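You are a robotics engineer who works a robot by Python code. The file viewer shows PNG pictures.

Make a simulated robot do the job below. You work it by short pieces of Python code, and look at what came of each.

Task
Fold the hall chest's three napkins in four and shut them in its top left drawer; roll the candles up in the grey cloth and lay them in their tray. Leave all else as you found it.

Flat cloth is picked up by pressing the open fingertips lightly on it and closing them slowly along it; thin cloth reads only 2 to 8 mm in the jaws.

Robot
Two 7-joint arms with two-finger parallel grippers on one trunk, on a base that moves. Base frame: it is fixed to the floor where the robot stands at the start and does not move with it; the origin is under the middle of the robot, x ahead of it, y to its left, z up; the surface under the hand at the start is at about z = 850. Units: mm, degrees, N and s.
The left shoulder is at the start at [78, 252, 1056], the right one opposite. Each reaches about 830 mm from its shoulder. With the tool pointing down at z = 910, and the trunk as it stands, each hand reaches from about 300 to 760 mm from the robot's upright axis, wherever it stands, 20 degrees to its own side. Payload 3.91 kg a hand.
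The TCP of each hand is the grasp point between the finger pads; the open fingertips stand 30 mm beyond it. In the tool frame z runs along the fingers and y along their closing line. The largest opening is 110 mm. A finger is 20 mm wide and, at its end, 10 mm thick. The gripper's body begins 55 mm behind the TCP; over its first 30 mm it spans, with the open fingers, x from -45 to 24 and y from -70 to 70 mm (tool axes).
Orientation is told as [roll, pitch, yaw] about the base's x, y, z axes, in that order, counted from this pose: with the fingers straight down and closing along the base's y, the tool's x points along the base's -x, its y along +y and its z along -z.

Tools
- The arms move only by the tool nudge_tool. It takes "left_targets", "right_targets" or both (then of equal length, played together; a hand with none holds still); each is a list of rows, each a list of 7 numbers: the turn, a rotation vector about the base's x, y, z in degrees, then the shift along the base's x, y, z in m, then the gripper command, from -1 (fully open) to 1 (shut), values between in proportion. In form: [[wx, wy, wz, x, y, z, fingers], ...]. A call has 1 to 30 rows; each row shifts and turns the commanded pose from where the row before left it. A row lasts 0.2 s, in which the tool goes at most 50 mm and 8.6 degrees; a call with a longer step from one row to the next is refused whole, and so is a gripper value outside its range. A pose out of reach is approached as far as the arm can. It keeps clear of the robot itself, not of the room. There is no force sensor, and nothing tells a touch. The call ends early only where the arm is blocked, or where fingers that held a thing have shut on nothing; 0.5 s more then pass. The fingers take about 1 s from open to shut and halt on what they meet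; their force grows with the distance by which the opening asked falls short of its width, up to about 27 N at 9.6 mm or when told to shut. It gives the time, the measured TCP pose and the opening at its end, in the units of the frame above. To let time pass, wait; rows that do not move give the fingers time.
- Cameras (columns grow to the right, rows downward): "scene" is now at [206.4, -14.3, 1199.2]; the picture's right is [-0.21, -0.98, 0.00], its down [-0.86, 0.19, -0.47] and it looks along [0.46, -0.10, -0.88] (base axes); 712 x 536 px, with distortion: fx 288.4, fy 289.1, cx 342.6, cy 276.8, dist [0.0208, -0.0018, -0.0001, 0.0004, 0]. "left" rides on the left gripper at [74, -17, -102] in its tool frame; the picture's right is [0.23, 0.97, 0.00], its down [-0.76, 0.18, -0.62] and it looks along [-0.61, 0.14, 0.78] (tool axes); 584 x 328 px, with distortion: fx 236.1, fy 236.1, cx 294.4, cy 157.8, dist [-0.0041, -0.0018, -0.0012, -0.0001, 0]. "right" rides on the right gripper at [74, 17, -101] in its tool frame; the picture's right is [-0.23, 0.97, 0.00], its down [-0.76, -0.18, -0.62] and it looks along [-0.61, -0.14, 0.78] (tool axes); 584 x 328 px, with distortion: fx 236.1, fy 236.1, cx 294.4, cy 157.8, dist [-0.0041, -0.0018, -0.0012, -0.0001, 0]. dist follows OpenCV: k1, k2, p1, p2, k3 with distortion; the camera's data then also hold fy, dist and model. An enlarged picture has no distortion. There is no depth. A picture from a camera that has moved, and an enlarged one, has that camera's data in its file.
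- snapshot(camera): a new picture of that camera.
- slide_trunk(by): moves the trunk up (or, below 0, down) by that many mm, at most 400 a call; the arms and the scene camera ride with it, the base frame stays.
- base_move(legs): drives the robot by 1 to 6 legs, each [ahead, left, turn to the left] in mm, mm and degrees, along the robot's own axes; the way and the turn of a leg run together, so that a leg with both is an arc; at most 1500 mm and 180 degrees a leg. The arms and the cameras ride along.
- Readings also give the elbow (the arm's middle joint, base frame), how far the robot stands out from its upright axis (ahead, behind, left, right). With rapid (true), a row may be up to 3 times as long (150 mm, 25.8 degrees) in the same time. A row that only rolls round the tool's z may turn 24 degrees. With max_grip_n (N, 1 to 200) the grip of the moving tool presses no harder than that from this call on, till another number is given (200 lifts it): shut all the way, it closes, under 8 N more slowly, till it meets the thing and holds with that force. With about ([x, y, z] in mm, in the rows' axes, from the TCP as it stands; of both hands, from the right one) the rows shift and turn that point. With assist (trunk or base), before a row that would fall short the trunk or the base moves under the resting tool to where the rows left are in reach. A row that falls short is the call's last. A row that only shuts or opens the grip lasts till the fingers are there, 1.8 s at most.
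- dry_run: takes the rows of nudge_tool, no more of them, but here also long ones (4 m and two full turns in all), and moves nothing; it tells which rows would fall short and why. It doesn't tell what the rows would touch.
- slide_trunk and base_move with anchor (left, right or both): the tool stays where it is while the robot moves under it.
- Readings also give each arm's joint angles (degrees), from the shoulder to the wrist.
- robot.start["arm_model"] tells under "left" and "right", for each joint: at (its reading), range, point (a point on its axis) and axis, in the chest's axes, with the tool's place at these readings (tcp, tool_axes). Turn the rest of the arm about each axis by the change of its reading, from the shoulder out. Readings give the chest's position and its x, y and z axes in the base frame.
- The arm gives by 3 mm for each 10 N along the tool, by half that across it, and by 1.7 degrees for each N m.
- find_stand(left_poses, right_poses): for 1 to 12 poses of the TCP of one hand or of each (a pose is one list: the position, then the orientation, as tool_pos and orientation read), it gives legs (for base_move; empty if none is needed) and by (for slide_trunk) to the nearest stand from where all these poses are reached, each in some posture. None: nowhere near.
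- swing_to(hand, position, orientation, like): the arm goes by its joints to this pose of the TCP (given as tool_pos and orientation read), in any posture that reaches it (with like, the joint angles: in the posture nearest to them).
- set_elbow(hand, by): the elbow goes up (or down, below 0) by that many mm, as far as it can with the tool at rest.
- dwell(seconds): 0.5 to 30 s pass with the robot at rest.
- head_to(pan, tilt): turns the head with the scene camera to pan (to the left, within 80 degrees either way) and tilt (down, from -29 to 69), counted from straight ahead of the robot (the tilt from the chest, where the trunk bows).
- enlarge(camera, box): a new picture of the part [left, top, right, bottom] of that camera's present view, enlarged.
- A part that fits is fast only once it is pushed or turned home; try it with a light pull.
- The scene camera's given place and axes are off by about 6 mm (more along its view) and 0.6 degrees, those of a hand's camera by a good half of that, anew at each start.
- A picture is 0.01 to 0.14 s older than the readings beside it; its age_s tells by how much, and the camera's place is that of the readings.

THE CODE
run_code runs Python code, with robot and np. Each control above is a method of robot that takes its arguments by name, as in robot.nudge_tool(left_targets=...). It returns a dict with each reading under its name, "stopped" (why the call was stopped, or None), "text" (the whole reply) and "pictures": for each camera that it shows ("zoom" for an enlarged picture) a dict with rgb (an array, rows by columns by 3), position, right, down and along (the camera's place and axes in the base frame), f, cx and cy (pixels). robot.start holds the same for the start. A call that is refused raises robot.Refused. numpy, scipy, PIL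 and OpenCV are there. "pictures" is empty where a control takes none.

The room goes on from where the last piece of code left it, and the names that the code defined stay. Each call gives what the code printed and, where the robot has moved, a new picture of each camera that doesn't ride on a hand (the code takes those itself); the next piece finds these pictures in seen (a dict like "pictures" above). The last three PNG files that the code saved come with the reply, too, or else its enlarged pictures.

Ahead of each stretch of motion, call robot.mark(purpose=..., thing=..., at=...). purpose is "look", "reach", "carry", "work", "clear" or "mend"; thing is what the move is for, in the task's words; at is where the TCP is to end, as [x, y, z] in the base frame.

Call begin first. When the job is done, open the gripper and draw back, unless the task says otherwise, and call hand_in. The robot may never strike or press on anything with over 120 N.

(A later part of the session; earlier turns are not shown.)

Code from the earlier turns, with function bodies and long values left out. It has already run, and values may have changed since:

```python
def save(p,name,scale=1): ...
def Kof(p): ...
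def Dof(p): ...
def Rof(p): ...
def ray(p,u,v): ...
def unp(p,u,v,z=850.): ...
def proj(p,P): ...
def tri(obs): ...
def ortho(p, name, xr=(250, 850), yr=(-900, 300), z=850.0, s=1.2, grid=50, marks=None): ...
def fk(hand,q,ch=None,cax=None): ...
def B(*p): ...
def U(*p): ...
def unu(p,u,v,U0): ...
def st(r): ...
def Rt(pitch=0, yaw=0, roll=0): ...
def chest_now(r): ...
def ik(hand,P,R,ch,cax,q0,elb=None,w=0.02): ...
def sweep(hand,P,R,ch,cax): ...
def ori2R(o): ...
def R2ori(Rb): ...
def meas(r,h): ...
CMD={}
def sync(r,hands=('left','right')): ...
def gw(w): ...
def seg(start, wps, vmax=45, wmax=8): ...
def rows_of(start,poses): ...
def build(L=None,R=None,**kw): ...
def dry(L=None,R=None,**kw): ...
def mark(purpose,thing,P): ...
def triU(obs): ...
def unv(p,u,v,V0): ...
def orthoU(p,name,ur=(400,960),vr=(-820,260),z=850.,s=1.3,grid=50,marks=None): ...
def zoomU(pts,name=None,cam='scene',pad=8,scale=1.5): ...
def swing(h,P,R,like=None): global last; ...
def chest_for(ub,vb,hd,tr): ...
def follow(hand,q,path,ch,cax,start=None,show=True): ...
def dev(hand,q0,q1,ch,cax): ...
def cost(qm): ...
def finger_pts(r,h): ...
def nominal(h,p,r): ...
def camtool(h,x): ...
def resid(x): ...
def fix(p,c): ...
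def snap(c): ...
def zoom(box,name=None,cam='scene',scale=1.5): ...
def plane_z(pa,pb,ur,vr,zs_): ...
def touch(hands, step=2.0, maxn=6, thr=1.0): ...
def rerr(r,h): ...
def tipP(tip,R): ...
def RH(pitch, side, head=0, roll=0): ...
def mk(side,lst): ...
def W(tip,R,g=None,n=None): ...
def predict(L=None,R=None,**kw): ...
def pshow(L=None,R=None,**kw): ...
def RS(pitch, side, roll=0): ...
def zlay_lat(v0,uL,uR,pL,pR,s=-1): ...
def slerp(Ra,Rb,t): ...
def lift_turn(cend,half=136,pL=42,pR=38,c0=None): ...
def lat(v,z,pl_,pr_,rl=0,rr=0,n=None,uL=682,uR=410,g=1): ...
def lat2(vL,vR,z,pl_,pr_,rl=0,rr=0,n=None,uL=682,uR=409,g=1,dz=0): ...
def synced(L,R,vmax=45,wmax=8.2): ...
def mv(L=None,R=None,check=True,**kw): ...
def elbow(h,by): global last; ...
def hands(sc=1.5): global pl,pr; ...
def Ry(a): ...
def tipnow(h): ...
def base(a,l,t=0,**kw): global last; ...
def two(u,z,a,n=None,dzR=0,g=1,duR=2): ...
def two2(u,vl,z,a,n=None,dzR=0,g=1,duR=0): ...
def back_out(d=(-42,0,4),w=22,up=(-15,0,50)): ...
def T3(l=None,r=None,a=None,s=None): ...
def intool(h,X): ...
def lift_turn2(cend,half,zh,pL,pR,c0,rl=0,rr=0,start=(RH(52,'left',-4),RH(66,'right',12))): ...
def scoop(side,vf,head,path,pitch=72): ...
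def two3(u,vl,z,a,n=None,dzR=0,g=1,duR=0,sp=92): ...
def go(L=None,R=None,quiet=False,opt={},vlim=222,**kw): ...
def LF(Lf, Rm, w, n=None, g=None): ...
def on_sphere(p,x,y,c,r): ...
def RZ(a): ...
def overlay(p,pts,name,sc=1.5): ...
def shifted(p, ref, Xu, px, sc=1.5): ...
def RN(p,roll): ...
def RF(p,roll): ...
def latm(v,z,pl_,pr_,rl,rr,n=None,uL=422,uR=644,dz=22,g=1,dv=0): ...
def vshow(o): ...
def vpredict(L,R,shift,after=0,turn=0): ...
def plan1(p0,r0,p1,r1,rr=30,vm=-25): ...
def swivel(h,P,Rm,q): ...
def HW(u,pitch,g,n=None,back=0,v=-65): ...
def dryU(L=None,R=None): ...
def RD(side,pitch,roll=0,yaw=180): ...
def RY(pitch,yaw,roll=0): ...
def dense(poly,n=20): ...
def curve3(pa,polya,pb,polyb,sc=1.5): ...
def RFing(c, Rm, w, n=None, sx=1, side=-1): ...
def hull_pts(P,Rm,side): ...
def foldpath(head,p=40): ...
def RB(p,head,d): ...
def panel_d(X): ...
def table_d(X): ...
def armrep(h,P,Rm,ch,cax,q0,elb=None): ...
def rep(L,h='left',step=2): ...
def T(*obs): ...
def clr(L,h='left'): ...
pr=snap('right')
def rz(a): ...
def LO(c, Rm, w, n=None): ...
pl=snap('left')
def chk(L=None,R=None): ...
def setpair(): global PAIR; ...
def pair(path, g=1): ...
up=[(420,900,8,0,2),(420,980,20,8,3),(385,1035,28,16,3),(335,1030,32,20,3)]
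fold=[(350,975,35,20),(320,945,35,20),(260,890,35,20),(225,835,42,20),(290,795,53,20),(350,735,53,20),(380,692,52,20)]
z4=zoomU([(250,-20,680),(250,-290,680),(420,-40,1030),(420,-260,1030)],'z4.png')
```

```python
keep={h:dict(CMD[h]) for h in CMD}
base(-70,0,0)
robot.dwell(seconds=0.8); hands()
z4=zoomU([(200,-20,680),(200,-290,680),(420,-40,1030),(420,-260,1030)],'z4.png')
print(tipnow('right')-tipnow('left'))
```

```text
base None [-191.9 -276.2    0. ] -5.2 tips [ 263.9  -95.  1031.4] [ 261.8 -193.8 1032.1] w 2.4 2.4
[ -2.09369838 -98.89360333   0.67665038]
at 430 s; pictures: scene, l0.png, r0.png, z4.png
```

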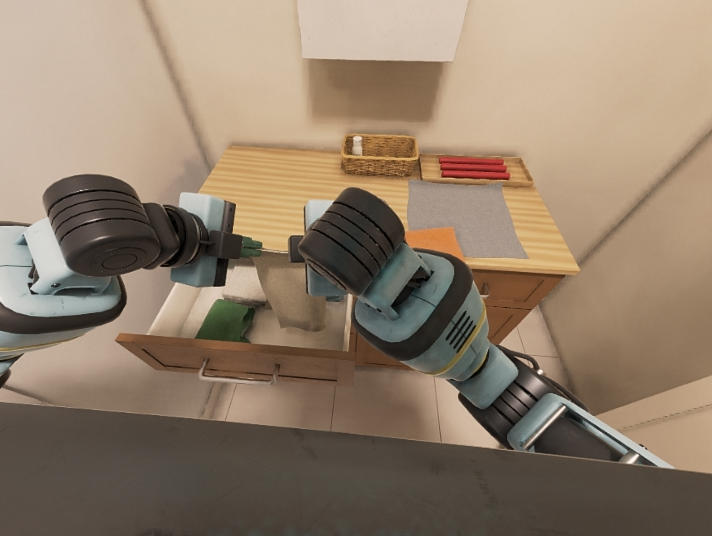

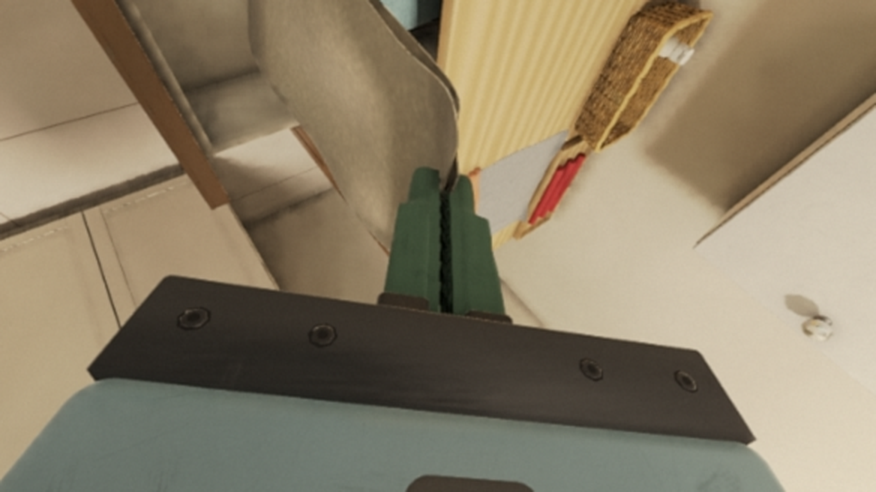

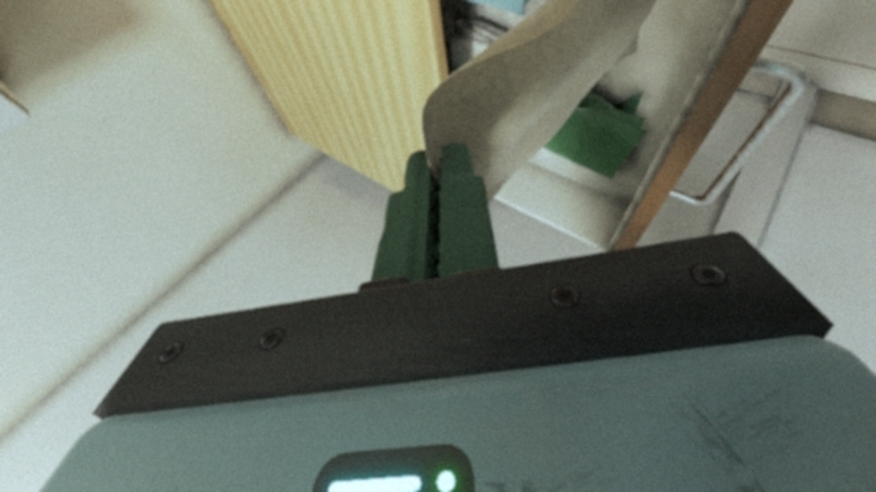

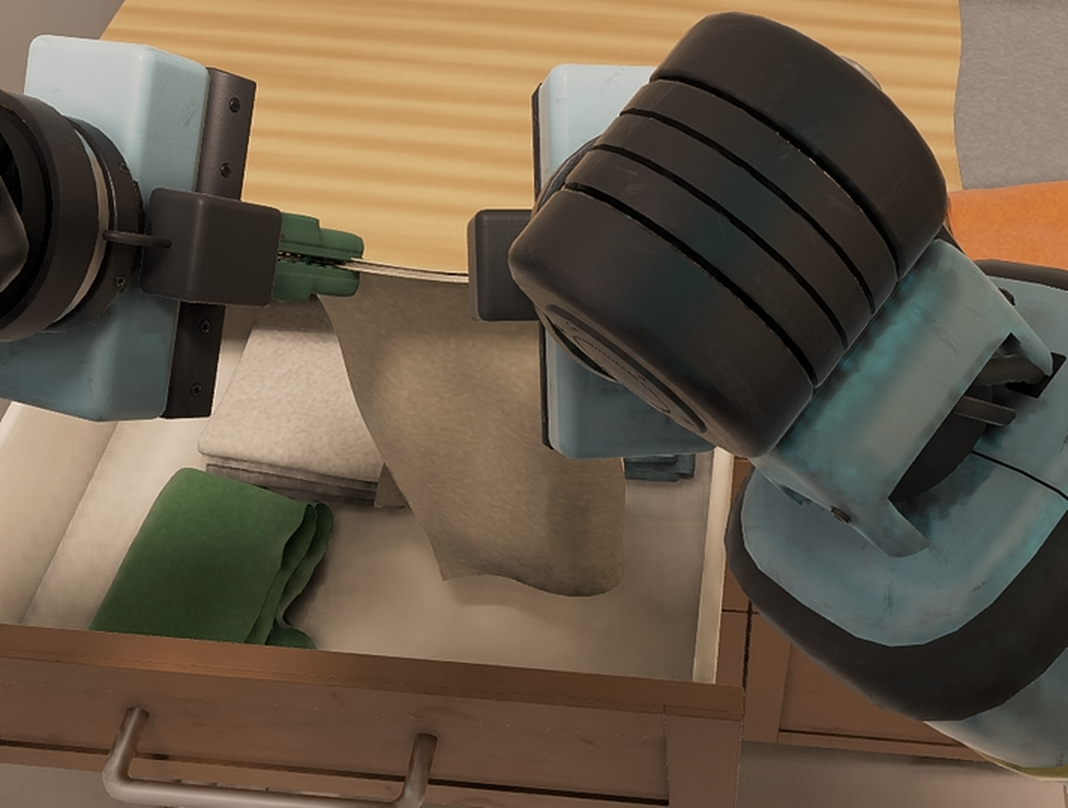

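```python
for x,y in [(442,580),(376,507),(560,596),(622,560)]: print(U(unp(z4,x/1.5,y/1.5,745)).round())
fold=[(345,990,35,20),(340,962,35,20),(290,952,35,20),(245,925,36,20),(228,880,42,20),(232,840,52,20),(290,790,64,20),(340,735,64,20),(370,692,60,20)]
for sh in [(0,0,0),(40,0,0),(40,50,0),(40,90,0),(65,50,0),(20,90,0),(20,120,0)]:
    print(sh); vshow(vpredict(*pair(fold),sh,1))
```

```text
[279. -89. 745.]
[326. -36. 745.]
[ 274. -162.  745.]
[ 302. -196.  745.]
(0, 0, 0)
  left err 0.0 q4 61.0 134.0 q6 -86.0 q2 22.0 q7 -76.0 -42.0 elbow v 77.0 212.0
  right err 0.0 q4 25.0 113.0 q6 -103.0 q2 -17.0 q7 -67.0 -39.0 elbow v -506.0 -410.0
(40, 0, 0)
  left err 1.0 q4 74.0 141.0 q6 -86.0 q2 24.0 q7 -73.0 -40.0 elbow v 91.0 219.0
  right err 0.0 q4 49.0 118.0 q6 -104.0 q2 -10.0 q7 -58.0 -35.0 elbow v -511.0 -448.0
(40, 50, 0)
  left err 0.0 q4 73.0 140.0 q6 -88.0 q2 22.0 q7 -65.0 -35.0 elbow v 128.0 234.0
  right err 0.0 q4 59.0 126.0 q6 -105.0 q2 -3.0 q7 -61.0 -38.0 elbow v -501.0 -439.0
(40, 90, 0)
  left err 0.0 q4 71.0 138.0 q6 -90.0 q2 18.0 q7 -61.0 -32.0 elbow v 143.0 240.0
  right err 0.0 q4 64.0 131.0 q6 -105.0 q2 -1.0 q7 -63.0 -41.0 elbow v -493.0 -429.0
(65, 50, 0)
  left err 15.8 q4 79.0 141.0 q6 -107.0 q2 -3.0 q7 -91.0 -36.0 elbow v 1.0 227.0
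  right err 0.0 q4 66.0 129.0 q6 -106.0 q2 -3.0 q7 -57.0 -36.0 elbow v -505.0 -453.0
(20, 90, 0)
  left err 0.0 q4 65.0 135.0 q6 -89.0 q2 15.0 q7 -64.0 -34.0 elbow v 129.0 236.0
  right err 0.0 q4 58.0 128.0 q6 -105.0 q2 -1.0 q7 -66.0 -43.0 elbow v -490.0 -418.0
(20, 120, 0)
  left err 0.0 q4 62.0 132.0 q6 -90.0 q2 12.0 q7 -62.0 -30.0 elbow v 141.0 243.0
  right err 0.0 q4 61.0 131.0 q6 -105.0 q2 0.0 q7 -68.0 -44.0 elbow v -482.0 -409.0
at 430 s; pictures: none, as the robot has not moved
```

```python
mark('work','beige napkin',tipP((370,-95,692),Ry(60)@PAIR['RL']))
base(30,0,0)
fold=[(328,995,35,20,3),(328,962,35,20,3),(285,950,35,20,3),(245,922,36,20,3),(230,880,42,20,3)]
chk(*pair(fold)); r=mv(*pair(fold)); hands()
z4=zoomU([(200,20,680),(200,-260,680),(420,20,720),(420,-260,720),(240,-100,900)],'z4.png')
```

```text
base None [-163.9 -275.1    0. ] -5.2 tips [ 293.4  -94.9 1031.7] [ 291.2 -193.7 1032.6] w 2.4 2.4
left err 0.0 fore-panel 239 wrist-table/panel [306. 193.] hull panel 91.0 table 214.0 low v None | elbow v 194.0 222.0 end [ -43.  219. 1004.] q2 44.0 q4 139.0 q6 -87.0 -75.0 q7 -47.0 -39.0
right err 0.0 fore-panel 216 wrist-table/panel [310. 196.] hull panel 95.0 table 218.0 low v None | elbow v -510.0 -477.0 end [  25. -510.  919.] q2 -5.0 q4 117.0 q6 -105.0 -95.0 q7 -43.0 -36.0
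left t 437.6 at [216.9 -86.5 904.5] err [ 0.9 -0.1 -0.5] rot err [-0.2 -0.1  0. ] w 2.4 elbow [ -43.  221. 1006.] q [ 34.  51. -41. 136.  35. -74. -40.]
right t 437.6 at [ 214.3 -201.7  907.4] err [ 1.3  0.2 -0.3] rot err [-0.2  0.3 -0. ] w 2.4 elbow [  28. -509.  920.] q [ 43.   1. -59. 114.   6. -96. -36.]
at 438 s; pictures: scene, l0.png, r0.png, z4.png
```

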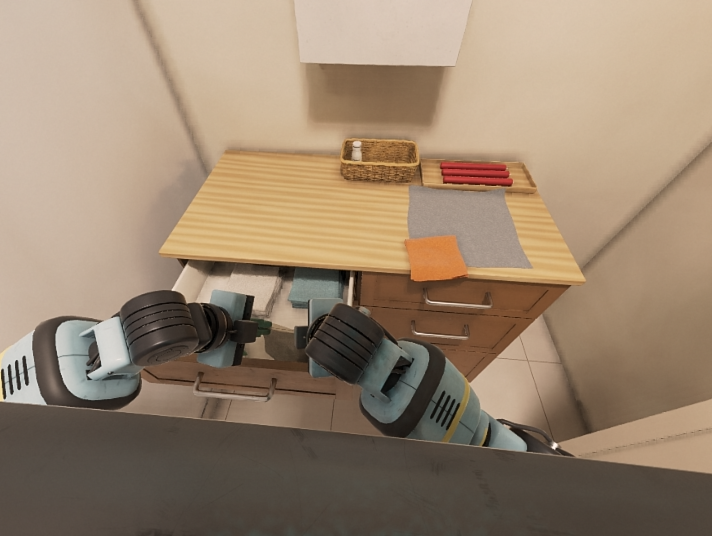

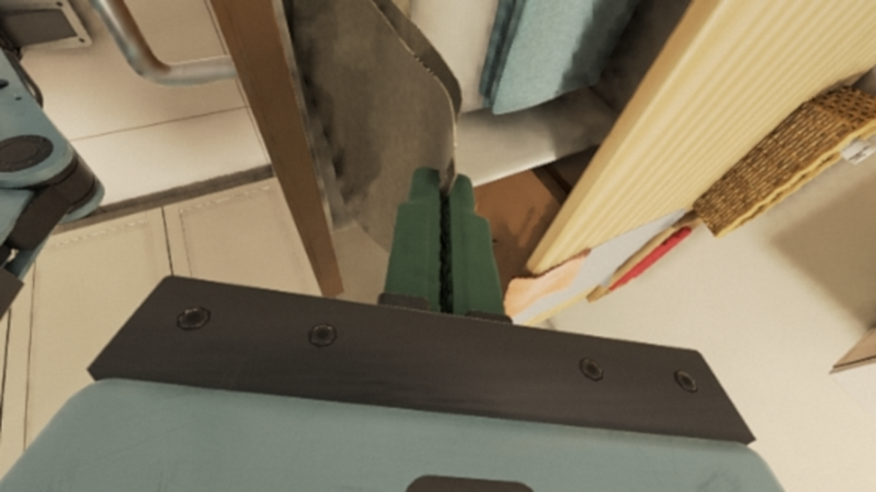

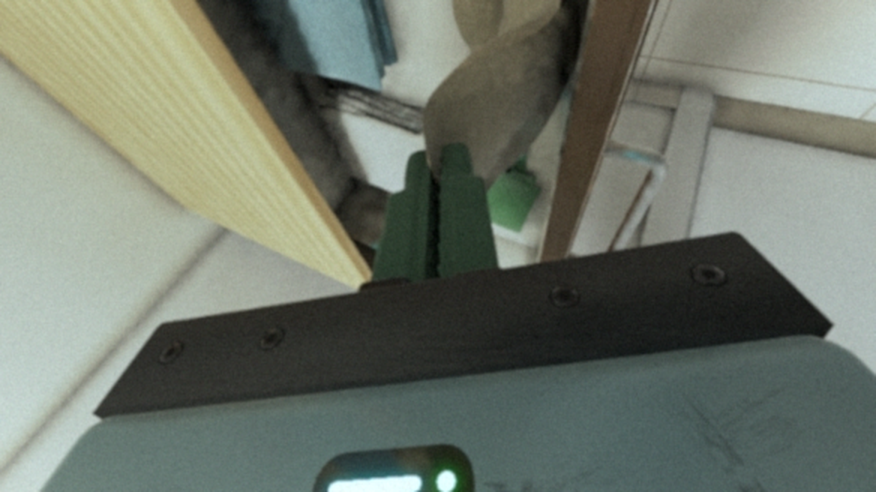

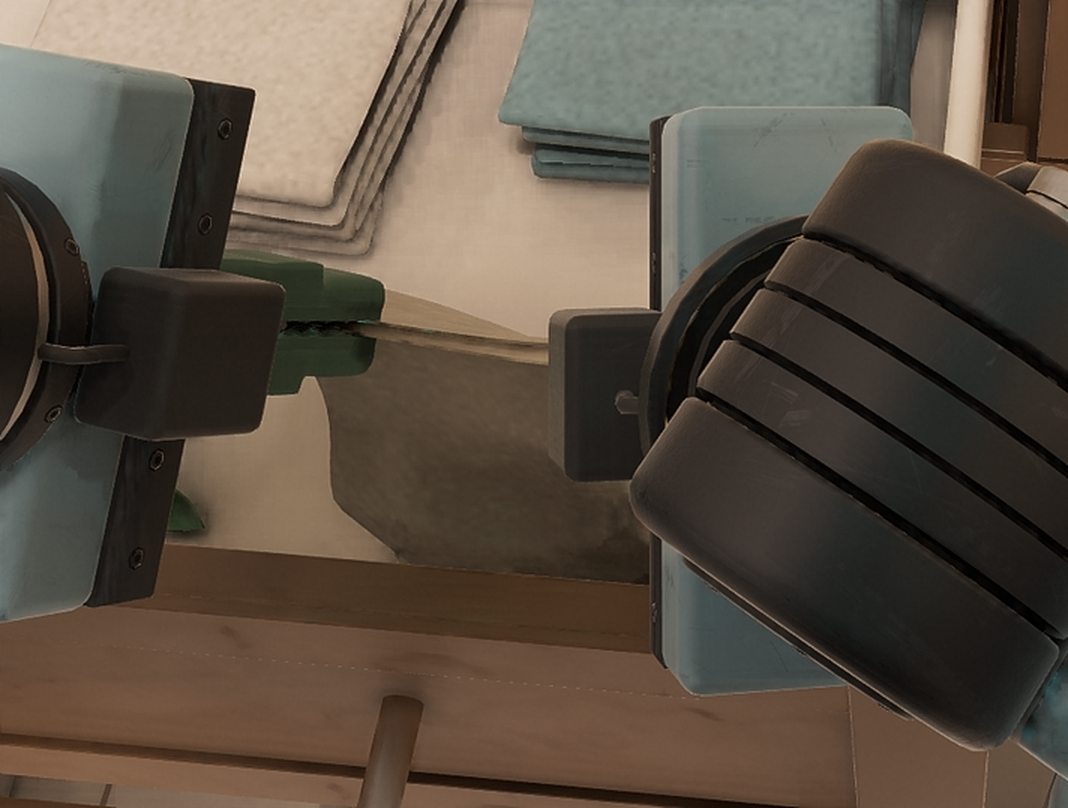

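```python
def br(z,name,g=0.7,k=1.25,sc=1.5):
    a=z['rgb'].astype(float); a=np.clip((a/255)**g*k*255,0,255).astype(np.uint8); save(a,name,sc)
zl5=zoom((170,0,370,170),None,'left'); br(zl5,'zl5.png'); zr5=zoom((260,0,420,110),None,'right'); br(zr5,'zr5.png')
for x,y in [(455,20),(470,48),(500,10)]: print(U(unp(pr,x/1.5,y/1.5,685)).round())
for x,y in [(385,288),(545,338),(333,500),(400,560)]: print(U(unp(z4,x/1.5,y/1.5,680)).round())
```

```text
[ 322. -149.  685.]
[ 310. -127.  685.]
[ 282. -161.  685.]
[351. -42. 680.]
[ 336. -105.  680.]
[268. -44. 680.]
[249. -72. 680.]
at 438 s; pictures: zl5.png, zr5.png
```

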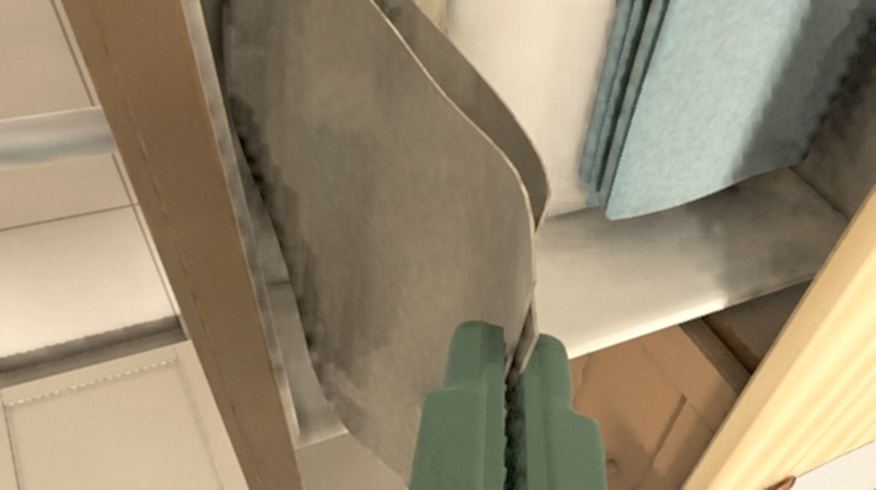

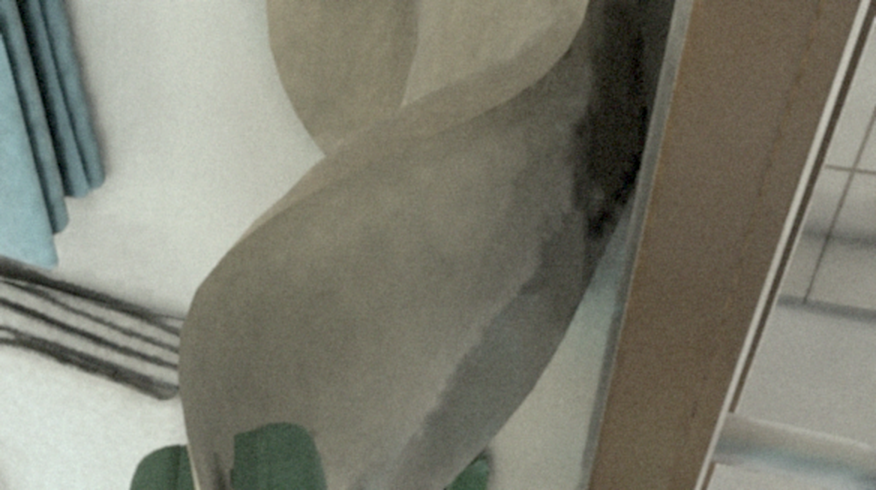

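```python
fold=[(232,848,50,20,3),(245,822,60,20,3)]
chk(*pair(fold)); r=mv(*pair(fold)); hands()
z4=zoomU([(200,20,680),(200,-260,680),(420,20,720),(420,-260,720),(240,-100,850)],'z4.png')
```

```text
left err 0.0 fore-panel 195 wrist-table/panel [246. 152.] hull panel 55.0 table 137.0 low v None | elbow v 192.0 218.0 end [ -7. 192. 992.] q2 44.0 q4 133.0 q6 -80.0 -75.0 q7 -47.0 -40.0
right err 0.0 fore-panel 182 wrist-table/panel [250. 156.] hull panel 59.0 table 140.0 low v None | elbow v -510.0 -495.0 end [  36. -495.  925.] q2 -2.0 q4 112.0 q6 -96.0 -95.0 q7 -40.0 -36.0
left t 439.9 at [240.3 -86.5 850.1] err [ 0.9 -0.  -0. ] rot err [-0.   0.3  0.1] w 2.4 elbow [ -5. 191. 992.] q [ 42.  44. -44. 118.  52. -80. -46.]
right t 439.9 at [ 238.4 -201.8  853.4] err [ 0.9 -0.  -0.2] rot err [ 0.3 -0.1 -0.2] w 2.4 elbow [  36. -496.  925.] q [ 44.  -2. -50.  98.  21. -95. -40.]
at 440 s; pictures: scene, l0.png, r0.png, z4.png
```

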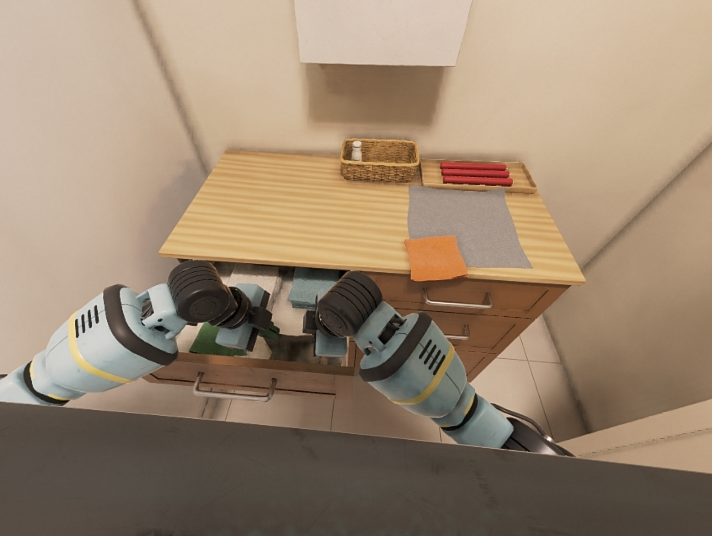

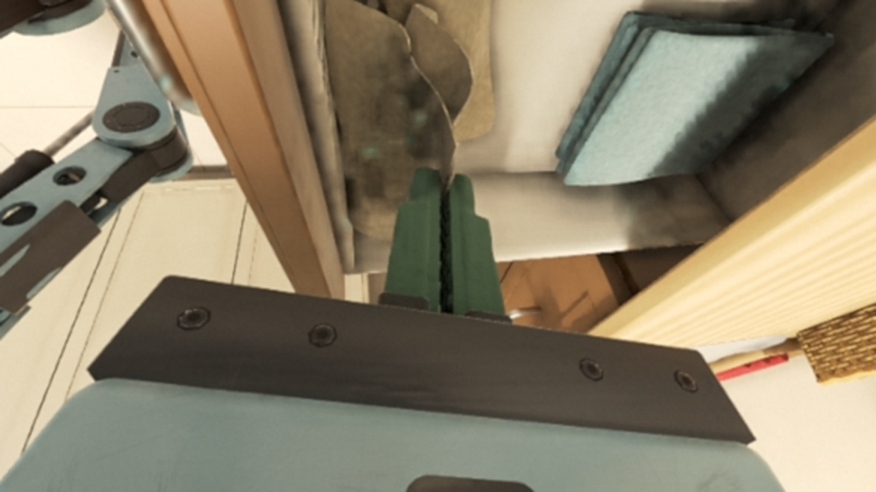

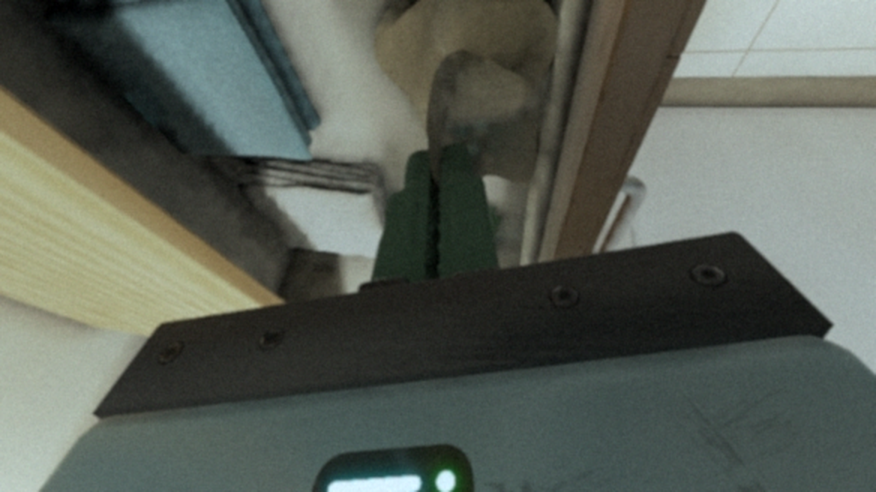

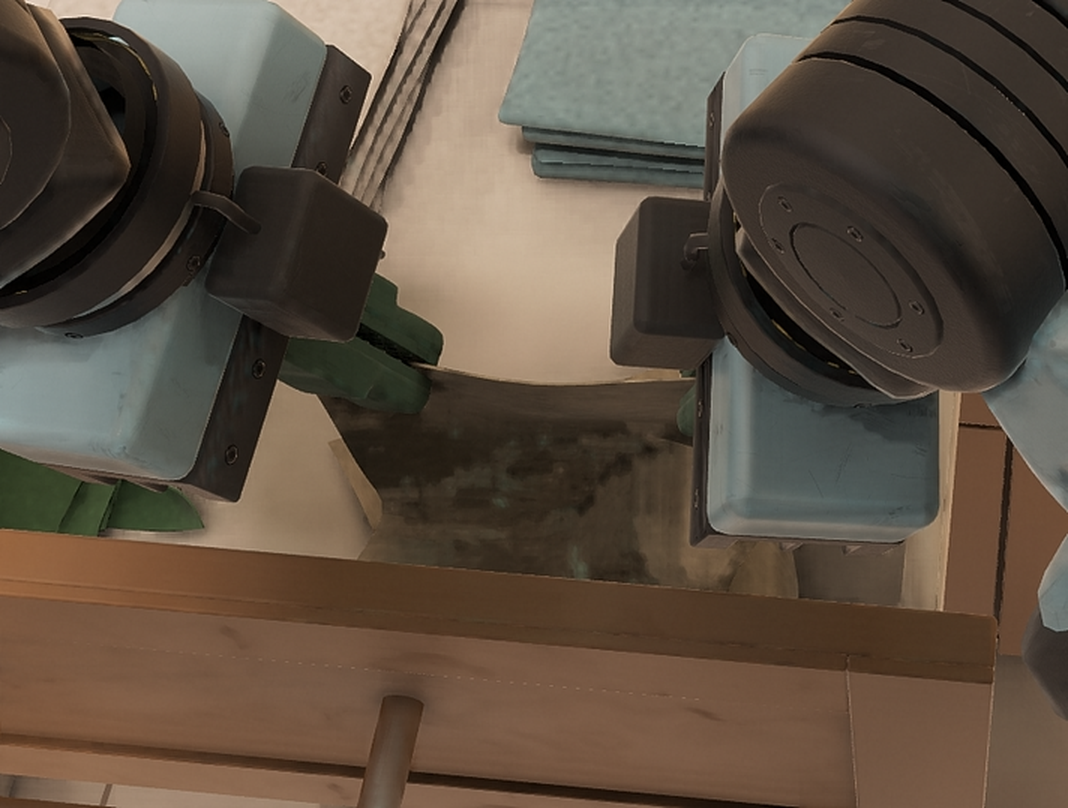

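```python
zl5=zoom((190,0,370,170),None,'left'); br(zl5,'zl5.png',0.7,1.2,2); zr5=zoom((235,0,395,130),None,'right'); br(zr5,'zr5.png',0.6,1.4,2)
for x,y in [(376,45),(415,105),(385,10)]: print(U(unp(pr,x/1.5,y/1.5,682)).round())
for x,y in [(492,5),(495,110),(490,135),(460,140)]: print(U(unp(pl,x/1.5,y/1.5,682)).round())
```

```text
[ 319. -168.  682.]
[ 300. -118.  682.]
[ 306. -191.  682.]
[300. -83. 682.]
[ 322. -161.  682.]
[ 324. -187.  682.]
[ 298. -192.  682.]
at 440 s; pictures: zl5.png, zr5.png
```

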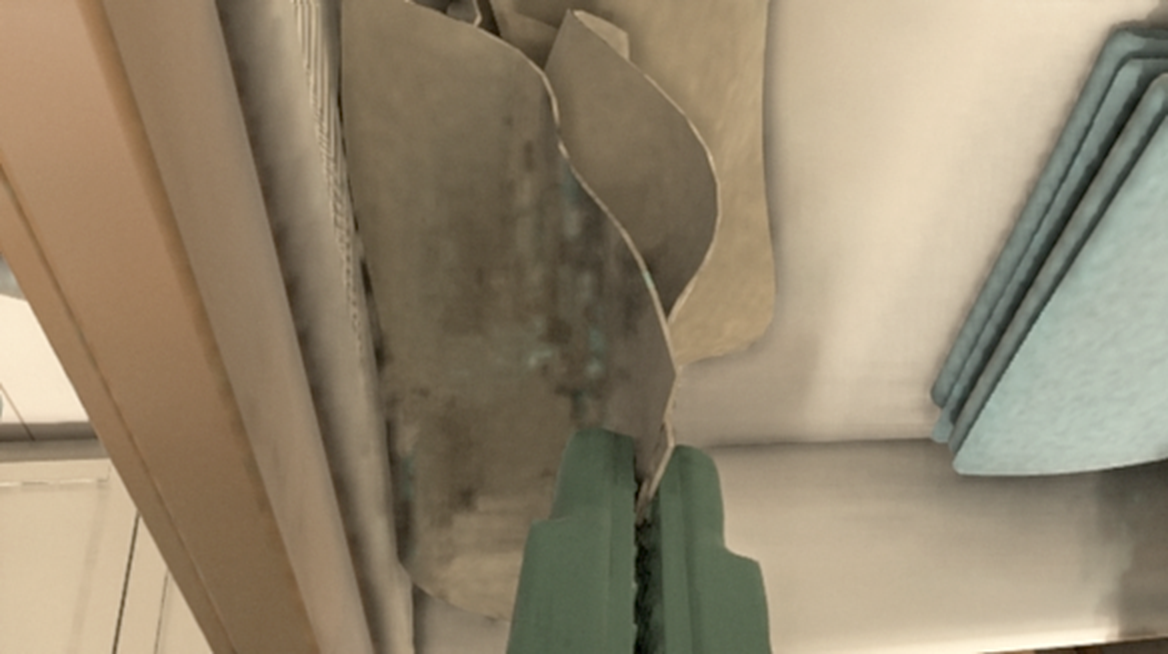

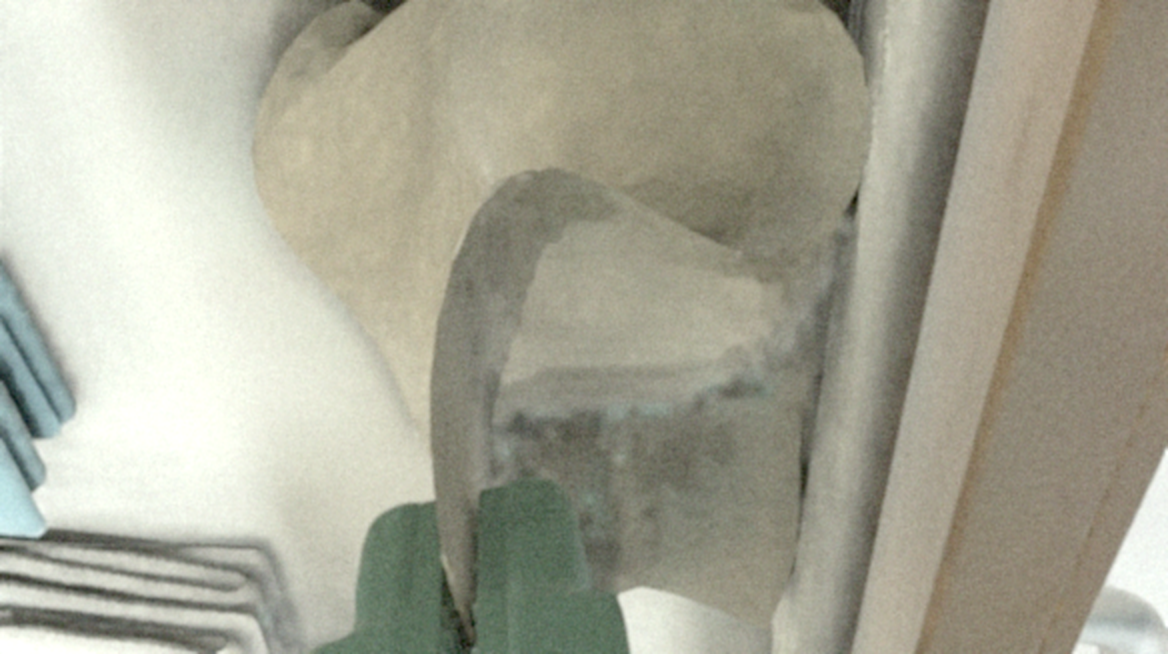

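```python
fold=[(290,850,56,20,2),(350,868,52,20,3),(400,862,48,20,3)]
chk(*pair(fold)); r=mv(*pair(fold)); hands()
z4=zoomU([(200,20,680),(200,-260,680),(420,20,720),(420,-260,720),(240,-100,850)],'z4.png')
```

```text
left err 0.0 fore-panel 197 wrist-table/panel [180. 168.] hull panel 65.0 table 112.0 low v None | elbow v 145.0 188.0 end [  69.  145. 1006.] q2 34.0 q4 116.0 q6 -81.0 -74.0 q7 -60.0 -48.0
right err 0.0 fore-panel 191 wrist-table/panel [184. 171.] hull panel 69.0 table 115.0 low v None | elbow v -492.0 -475.0 end [ 108. -475.  985.] q2 -6.0 q4 96.0 q6 -95.0 -81.0 q7 -51.0 -41.0
left t 442.3 at [389.8 -86.6 888.7] err [ 1.  -0.1  0.3] rot err [ 0.1  0.3 -0.1] w 2.4 elbow [  71.  144. 1007.] q [ 57.  34. -44.  95.  50. -74. -60.]
right t 442.3 at [ 387.1 -202.1  891. ] err [ 1.1 -0.3 -0.3] rot err [0.3 0.3 0.2] w 2.4 elbow [ 110. -476.  986.] q [ 60.  -5. -46.  75.  23. -80. -51.]
at 443 s; pictures: scene, l0.png, r0.png, z4.png
```

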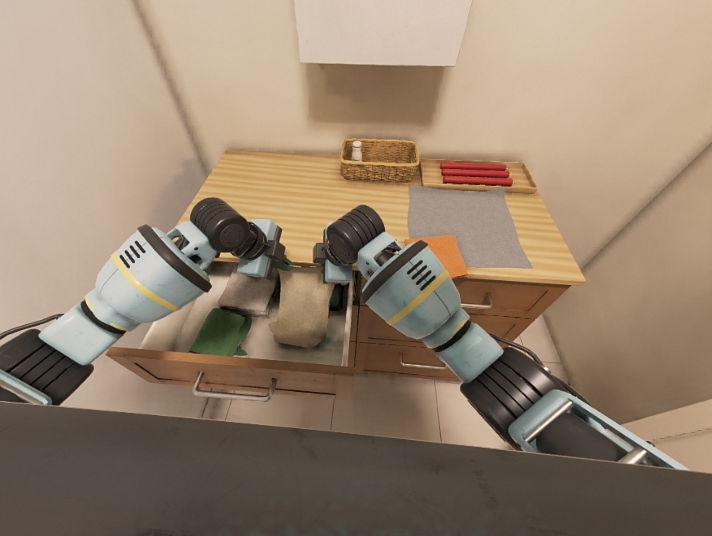

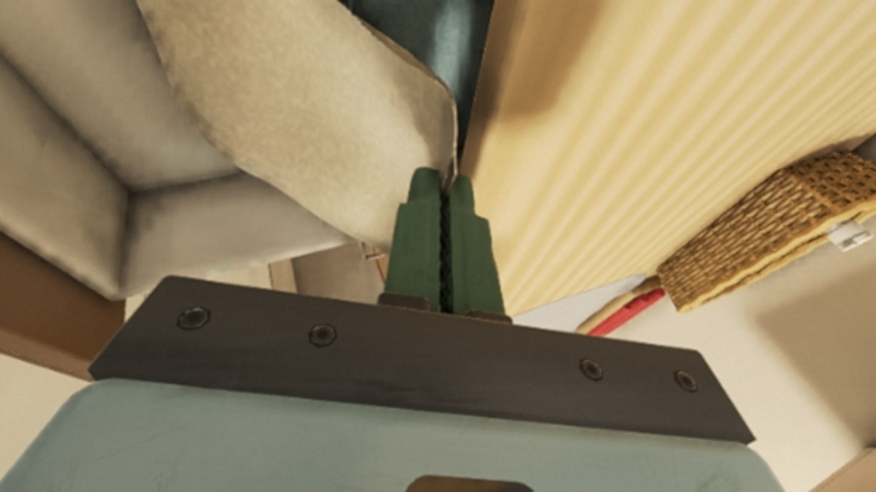

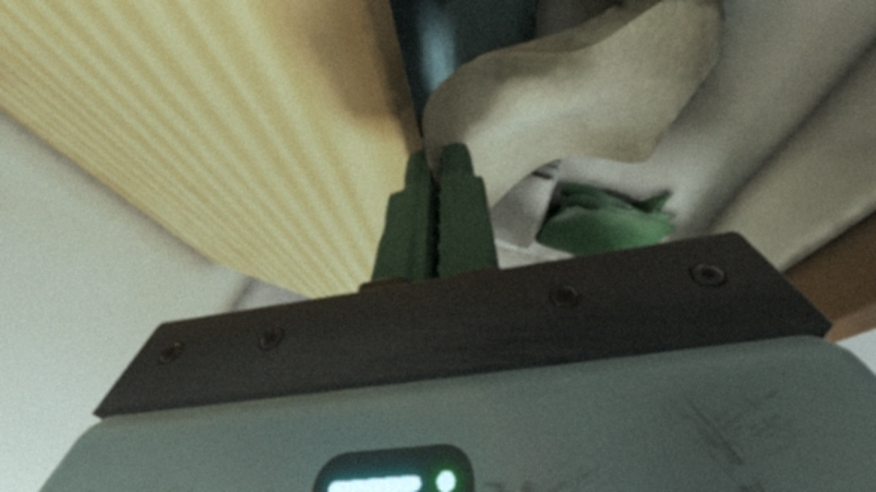

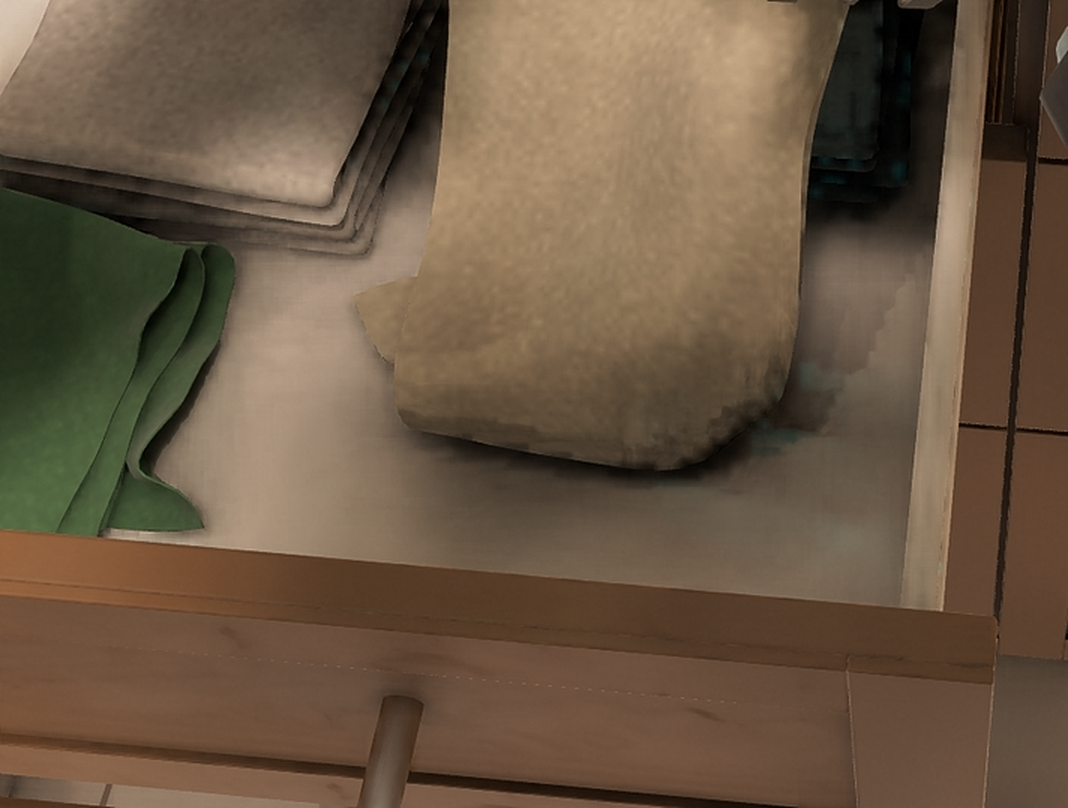

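```python
for x,y in [(352,295),(415,277),(385,362),(410,428),(670,468),(790,380)]: print(U(unp(z4,x/1.5,y/1.5,680)).round())
fold=[(345,850,52,20,3),(295,815,58,20,3)]
chk(*pair(fold)); r=mv(*pair(fold)); hands()
z4=zoomU([(200,20,680),(200,-260,680),(420,20,720),(420,-260,720),(240,-100,850)],'z4.png')
zl5=zoom((190,0,370,170),None,'left'); br(zl5,'l0.png',0.7,1.2,2); zr5=zoom((235,0,395,130),None,'right'); br(zr5,'r0.png',0.6,1.4,2)
```

```text
[347. -31. 680.]
[356. -52. 680.]
[321. -49. 680.]
[297. -64. 680.]
[ 290. -158.  680.]
[ 327. -196.  680.]
left err 0.0 fore-panel 184 wrist-table/panel [186. 155.] hull panel 46.0 table 94.0 low v None | elbow v 152.0 174.0 end [ 18. 174. 991.] q2 36.0 q4 108.0 q6 -78.0 -75.0 q7 -58.0 -52.0
right err 0.0 fore-panel 179 wrist-table/panel [190. 158.] hull panel 49.0 table 98.0 low v None | elbow v -490.0 -479.0 end [  60. -490.  941.] q2 -5.0 q4 89.0 q6 -89.0 -83.0 q7 -49.0 -44.0
left t 444.6 at [289.5 -86.  843.7] err [1.  0.4 0.8] rot err [0.2 0.3 0.1] w 2.4 elbow [ 20. 174. 991.] q [ 47.  40. -45. 108.  52. -78. -52.]
right t 444.6 at [ 286.7 -202.6  845.5] err [ 0.4 -0.7 -0.8] rot err [ 0.   0.  -0.1] w 2.4 elbow [  57. -488.  939.] q [ 48.  -3. -48.  89.  22. -89. -45.]
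at 445 s; pictures: scene, z4.png, l0.png, r0.png
```

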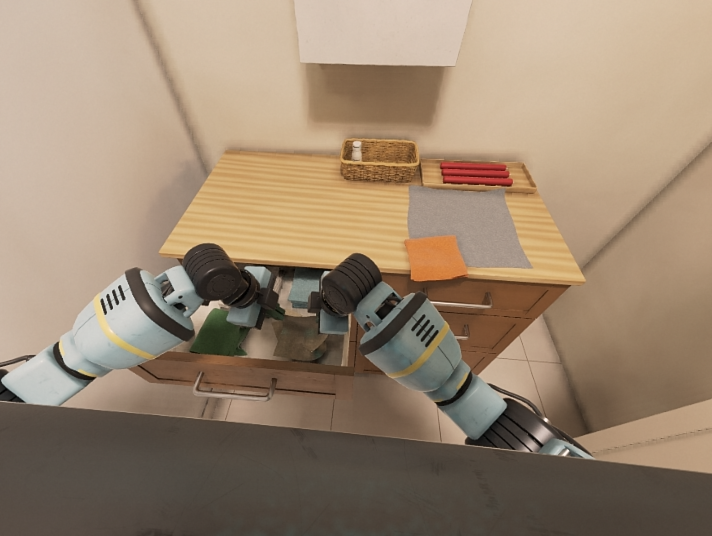

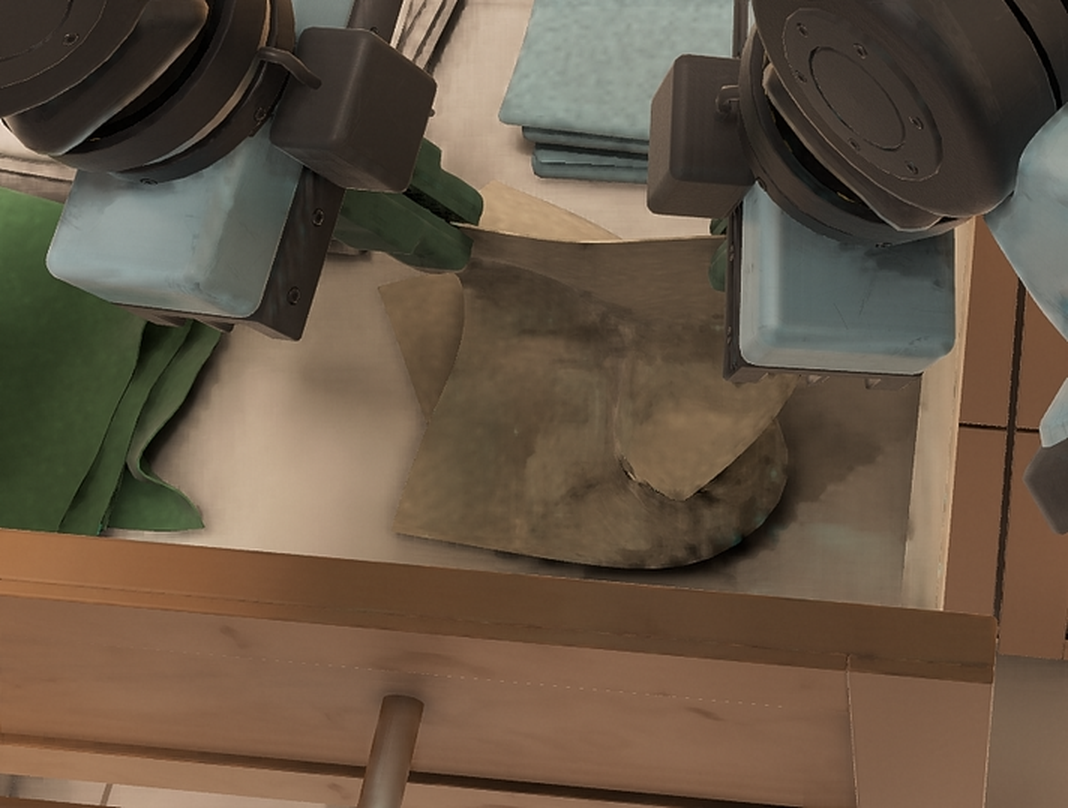

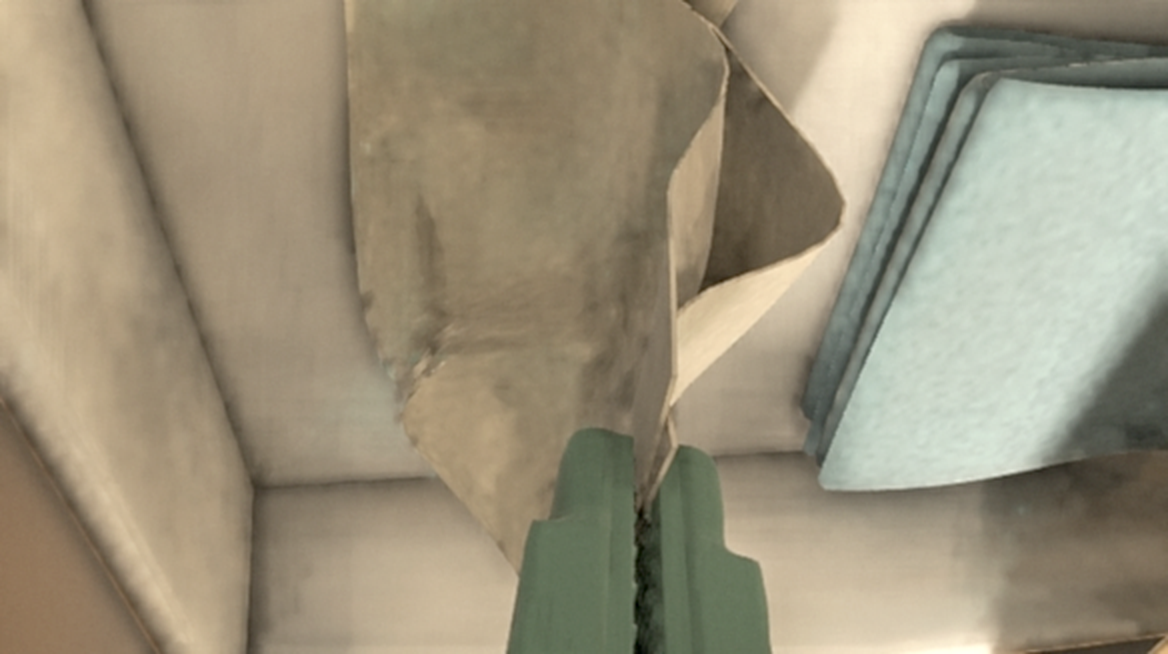

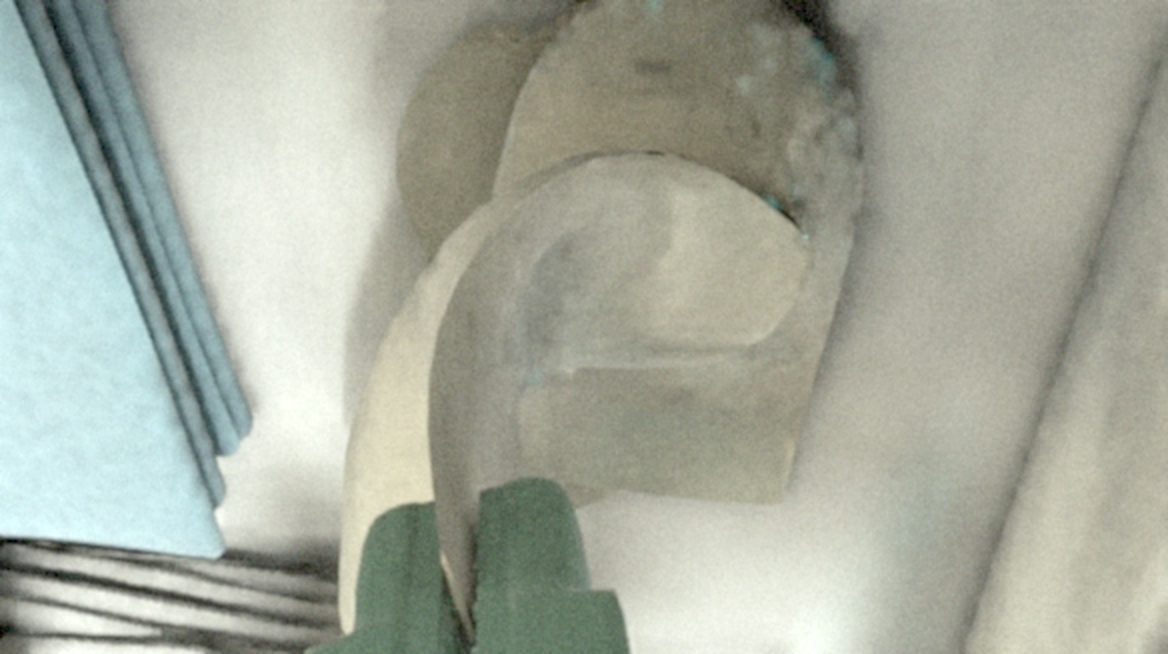

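```python
seq=[(345,900,45,20),(360,1000,28,20),(375,1060,19,20),(470,1040,12,20),(560,990,8,20),(625,945,5,20),(560,960,5,20),(470,920,5,20),(420,868,2,20),(366,862,0,20),(370,930,15,20),(320,790,22,20),(300,735,57,20),(270,695,70,20)]
for sh in [(35,0,0),(35,60,0),(35,100,0),(35,60,-60),(60,60,0)]:
    print(sh); o=vpredict(*pair(seq),sh,2); vshow(o); print('   q4 min',o['left']['Q'][:,3].min().round(),o['right']['Q'][:,3].min().round())
```

```text
(35, 0, 0)
  left err 0.0 q4 70.0 134.0 q6 -79.0 q2 25.0 q7 -69.0 -44.0 elbow v 95.0 204.0
  right err 0.0 q4 44.0 113.0 q6 -97.0 q2 -9.0 q7 -46.0 -25.0 elbow v -538.0 -451.0
   q4 min 70.0 44.0
(35, 60, 0)
  left err 0.0 q4 69.0 133.0 q6 -86.0 q2 19.0 q7 -59.0 -40.0 elbow v 122.0 215.0
  right err 0.0 q4 56.0 121.0 q6 -98.0 q2 -2.0 q7 -52.0 -35.0 elbow v -511.0 -440.0
   q4 min 69.0 56.0
(35, 100, 0)
  left err 0.0 q4 66.0 131.0 q6 -90.0 q2 15.0 q7 -53.0 -35.0 elbow v 137.0 219.0
  right err 0.0 q4 62.0 126.0 q6 -98.0 q2 -1.0 q7 -56.0 -40.0 elbow v -496.0 -430.0
   q4 min 66.0 62.0
(35, 60, -60)
  left err 0.0 q4 75.0 133.0 q6 -94.0 q2 21.0 q7 -61.0 -39.0 elbow v 131.0 216.0
  right err 0.0 q4 63.0 121.0 q6 -106.0 q2 -2.0 q7 -54.0 -39.0 elbow v -518.0 -447.0
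   q4 min 75.0 63.0
(60, 60, 0)
  left err 0.0 q4 77.0 138.0 q6 -89.0 q2 22.0 q7 -55.0 -37.0 elbow v 137.0 220.0
  right err 0.0 q4 66.0 126.0 q6 -101.0 q2 -1.0 q7 -49.0 -32.0 elbow v -522.0 -457.0
   q4 min 77.0 66.0
at 445 s; pictures: none, as the robot has not moved
```

```python
mark('mend','beige napkin',tipP((625,-110,945),Ry(5)@PAIR['RL']))
seq=[(305,900,46,16),(310,1000,28,8),(315,1055,22,5)]
chk(*pair(seq)); r=mv(*pair(seq)); base(35,0,0); hands()
z4=zoomU([(200,-20,680),(200,-290,680),(420,-40,1030),(420,-260,1030)],'z4.png')
```

```text
left err 0.0 fore-panel 208 wrist-table/panel [237. 188.] hull panel 79.0 table 132.0 low v None | elbow v 184.0 199.0 end [  46.  196. 1035.] q2 42.0 q4 138.0 q6 -85.0 -79.0 q7 -49.0 -41.0
right err 0.0 fore-panel 201 wrist-table/panel [240. 190.] hull panel 81.0 table 136.0 low v None | elbow v -502.0 -493.0 end [ 112. -496.  985.] q2 -2.0 q4 118.0 q6 -102.0 -92.0 q7 -43.0 -41.0
left t 447.1 at [ 294.8 -101.1 1073.6] err [ 1.5  0.4 -0.2] rot err [-0.1  0.3 -0.2] w 2.4 elbow [  46.  195. 1035.] q [ 56.  44. -36. 138.  38. -85. -42.]
right t 447.1 at [ 290.  -217.6 1074.9] err [ 0.4 -0.8 -0.4] rot err [-0.1  0.1  0.1] w 2.4 elbow [ 115. -498.  987.] q [  61.   -1.  -53.  118.    6. -102.  -42.]
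base None [-128.5 -278.6    0. ] -5.3 tips [ 350.4 -110.2 1055. ] [ 345.9 -208.6 1056.2] w 2.4 2.4
at 452 s; pictures: scene, l0.png, r0.png, z4.png
```

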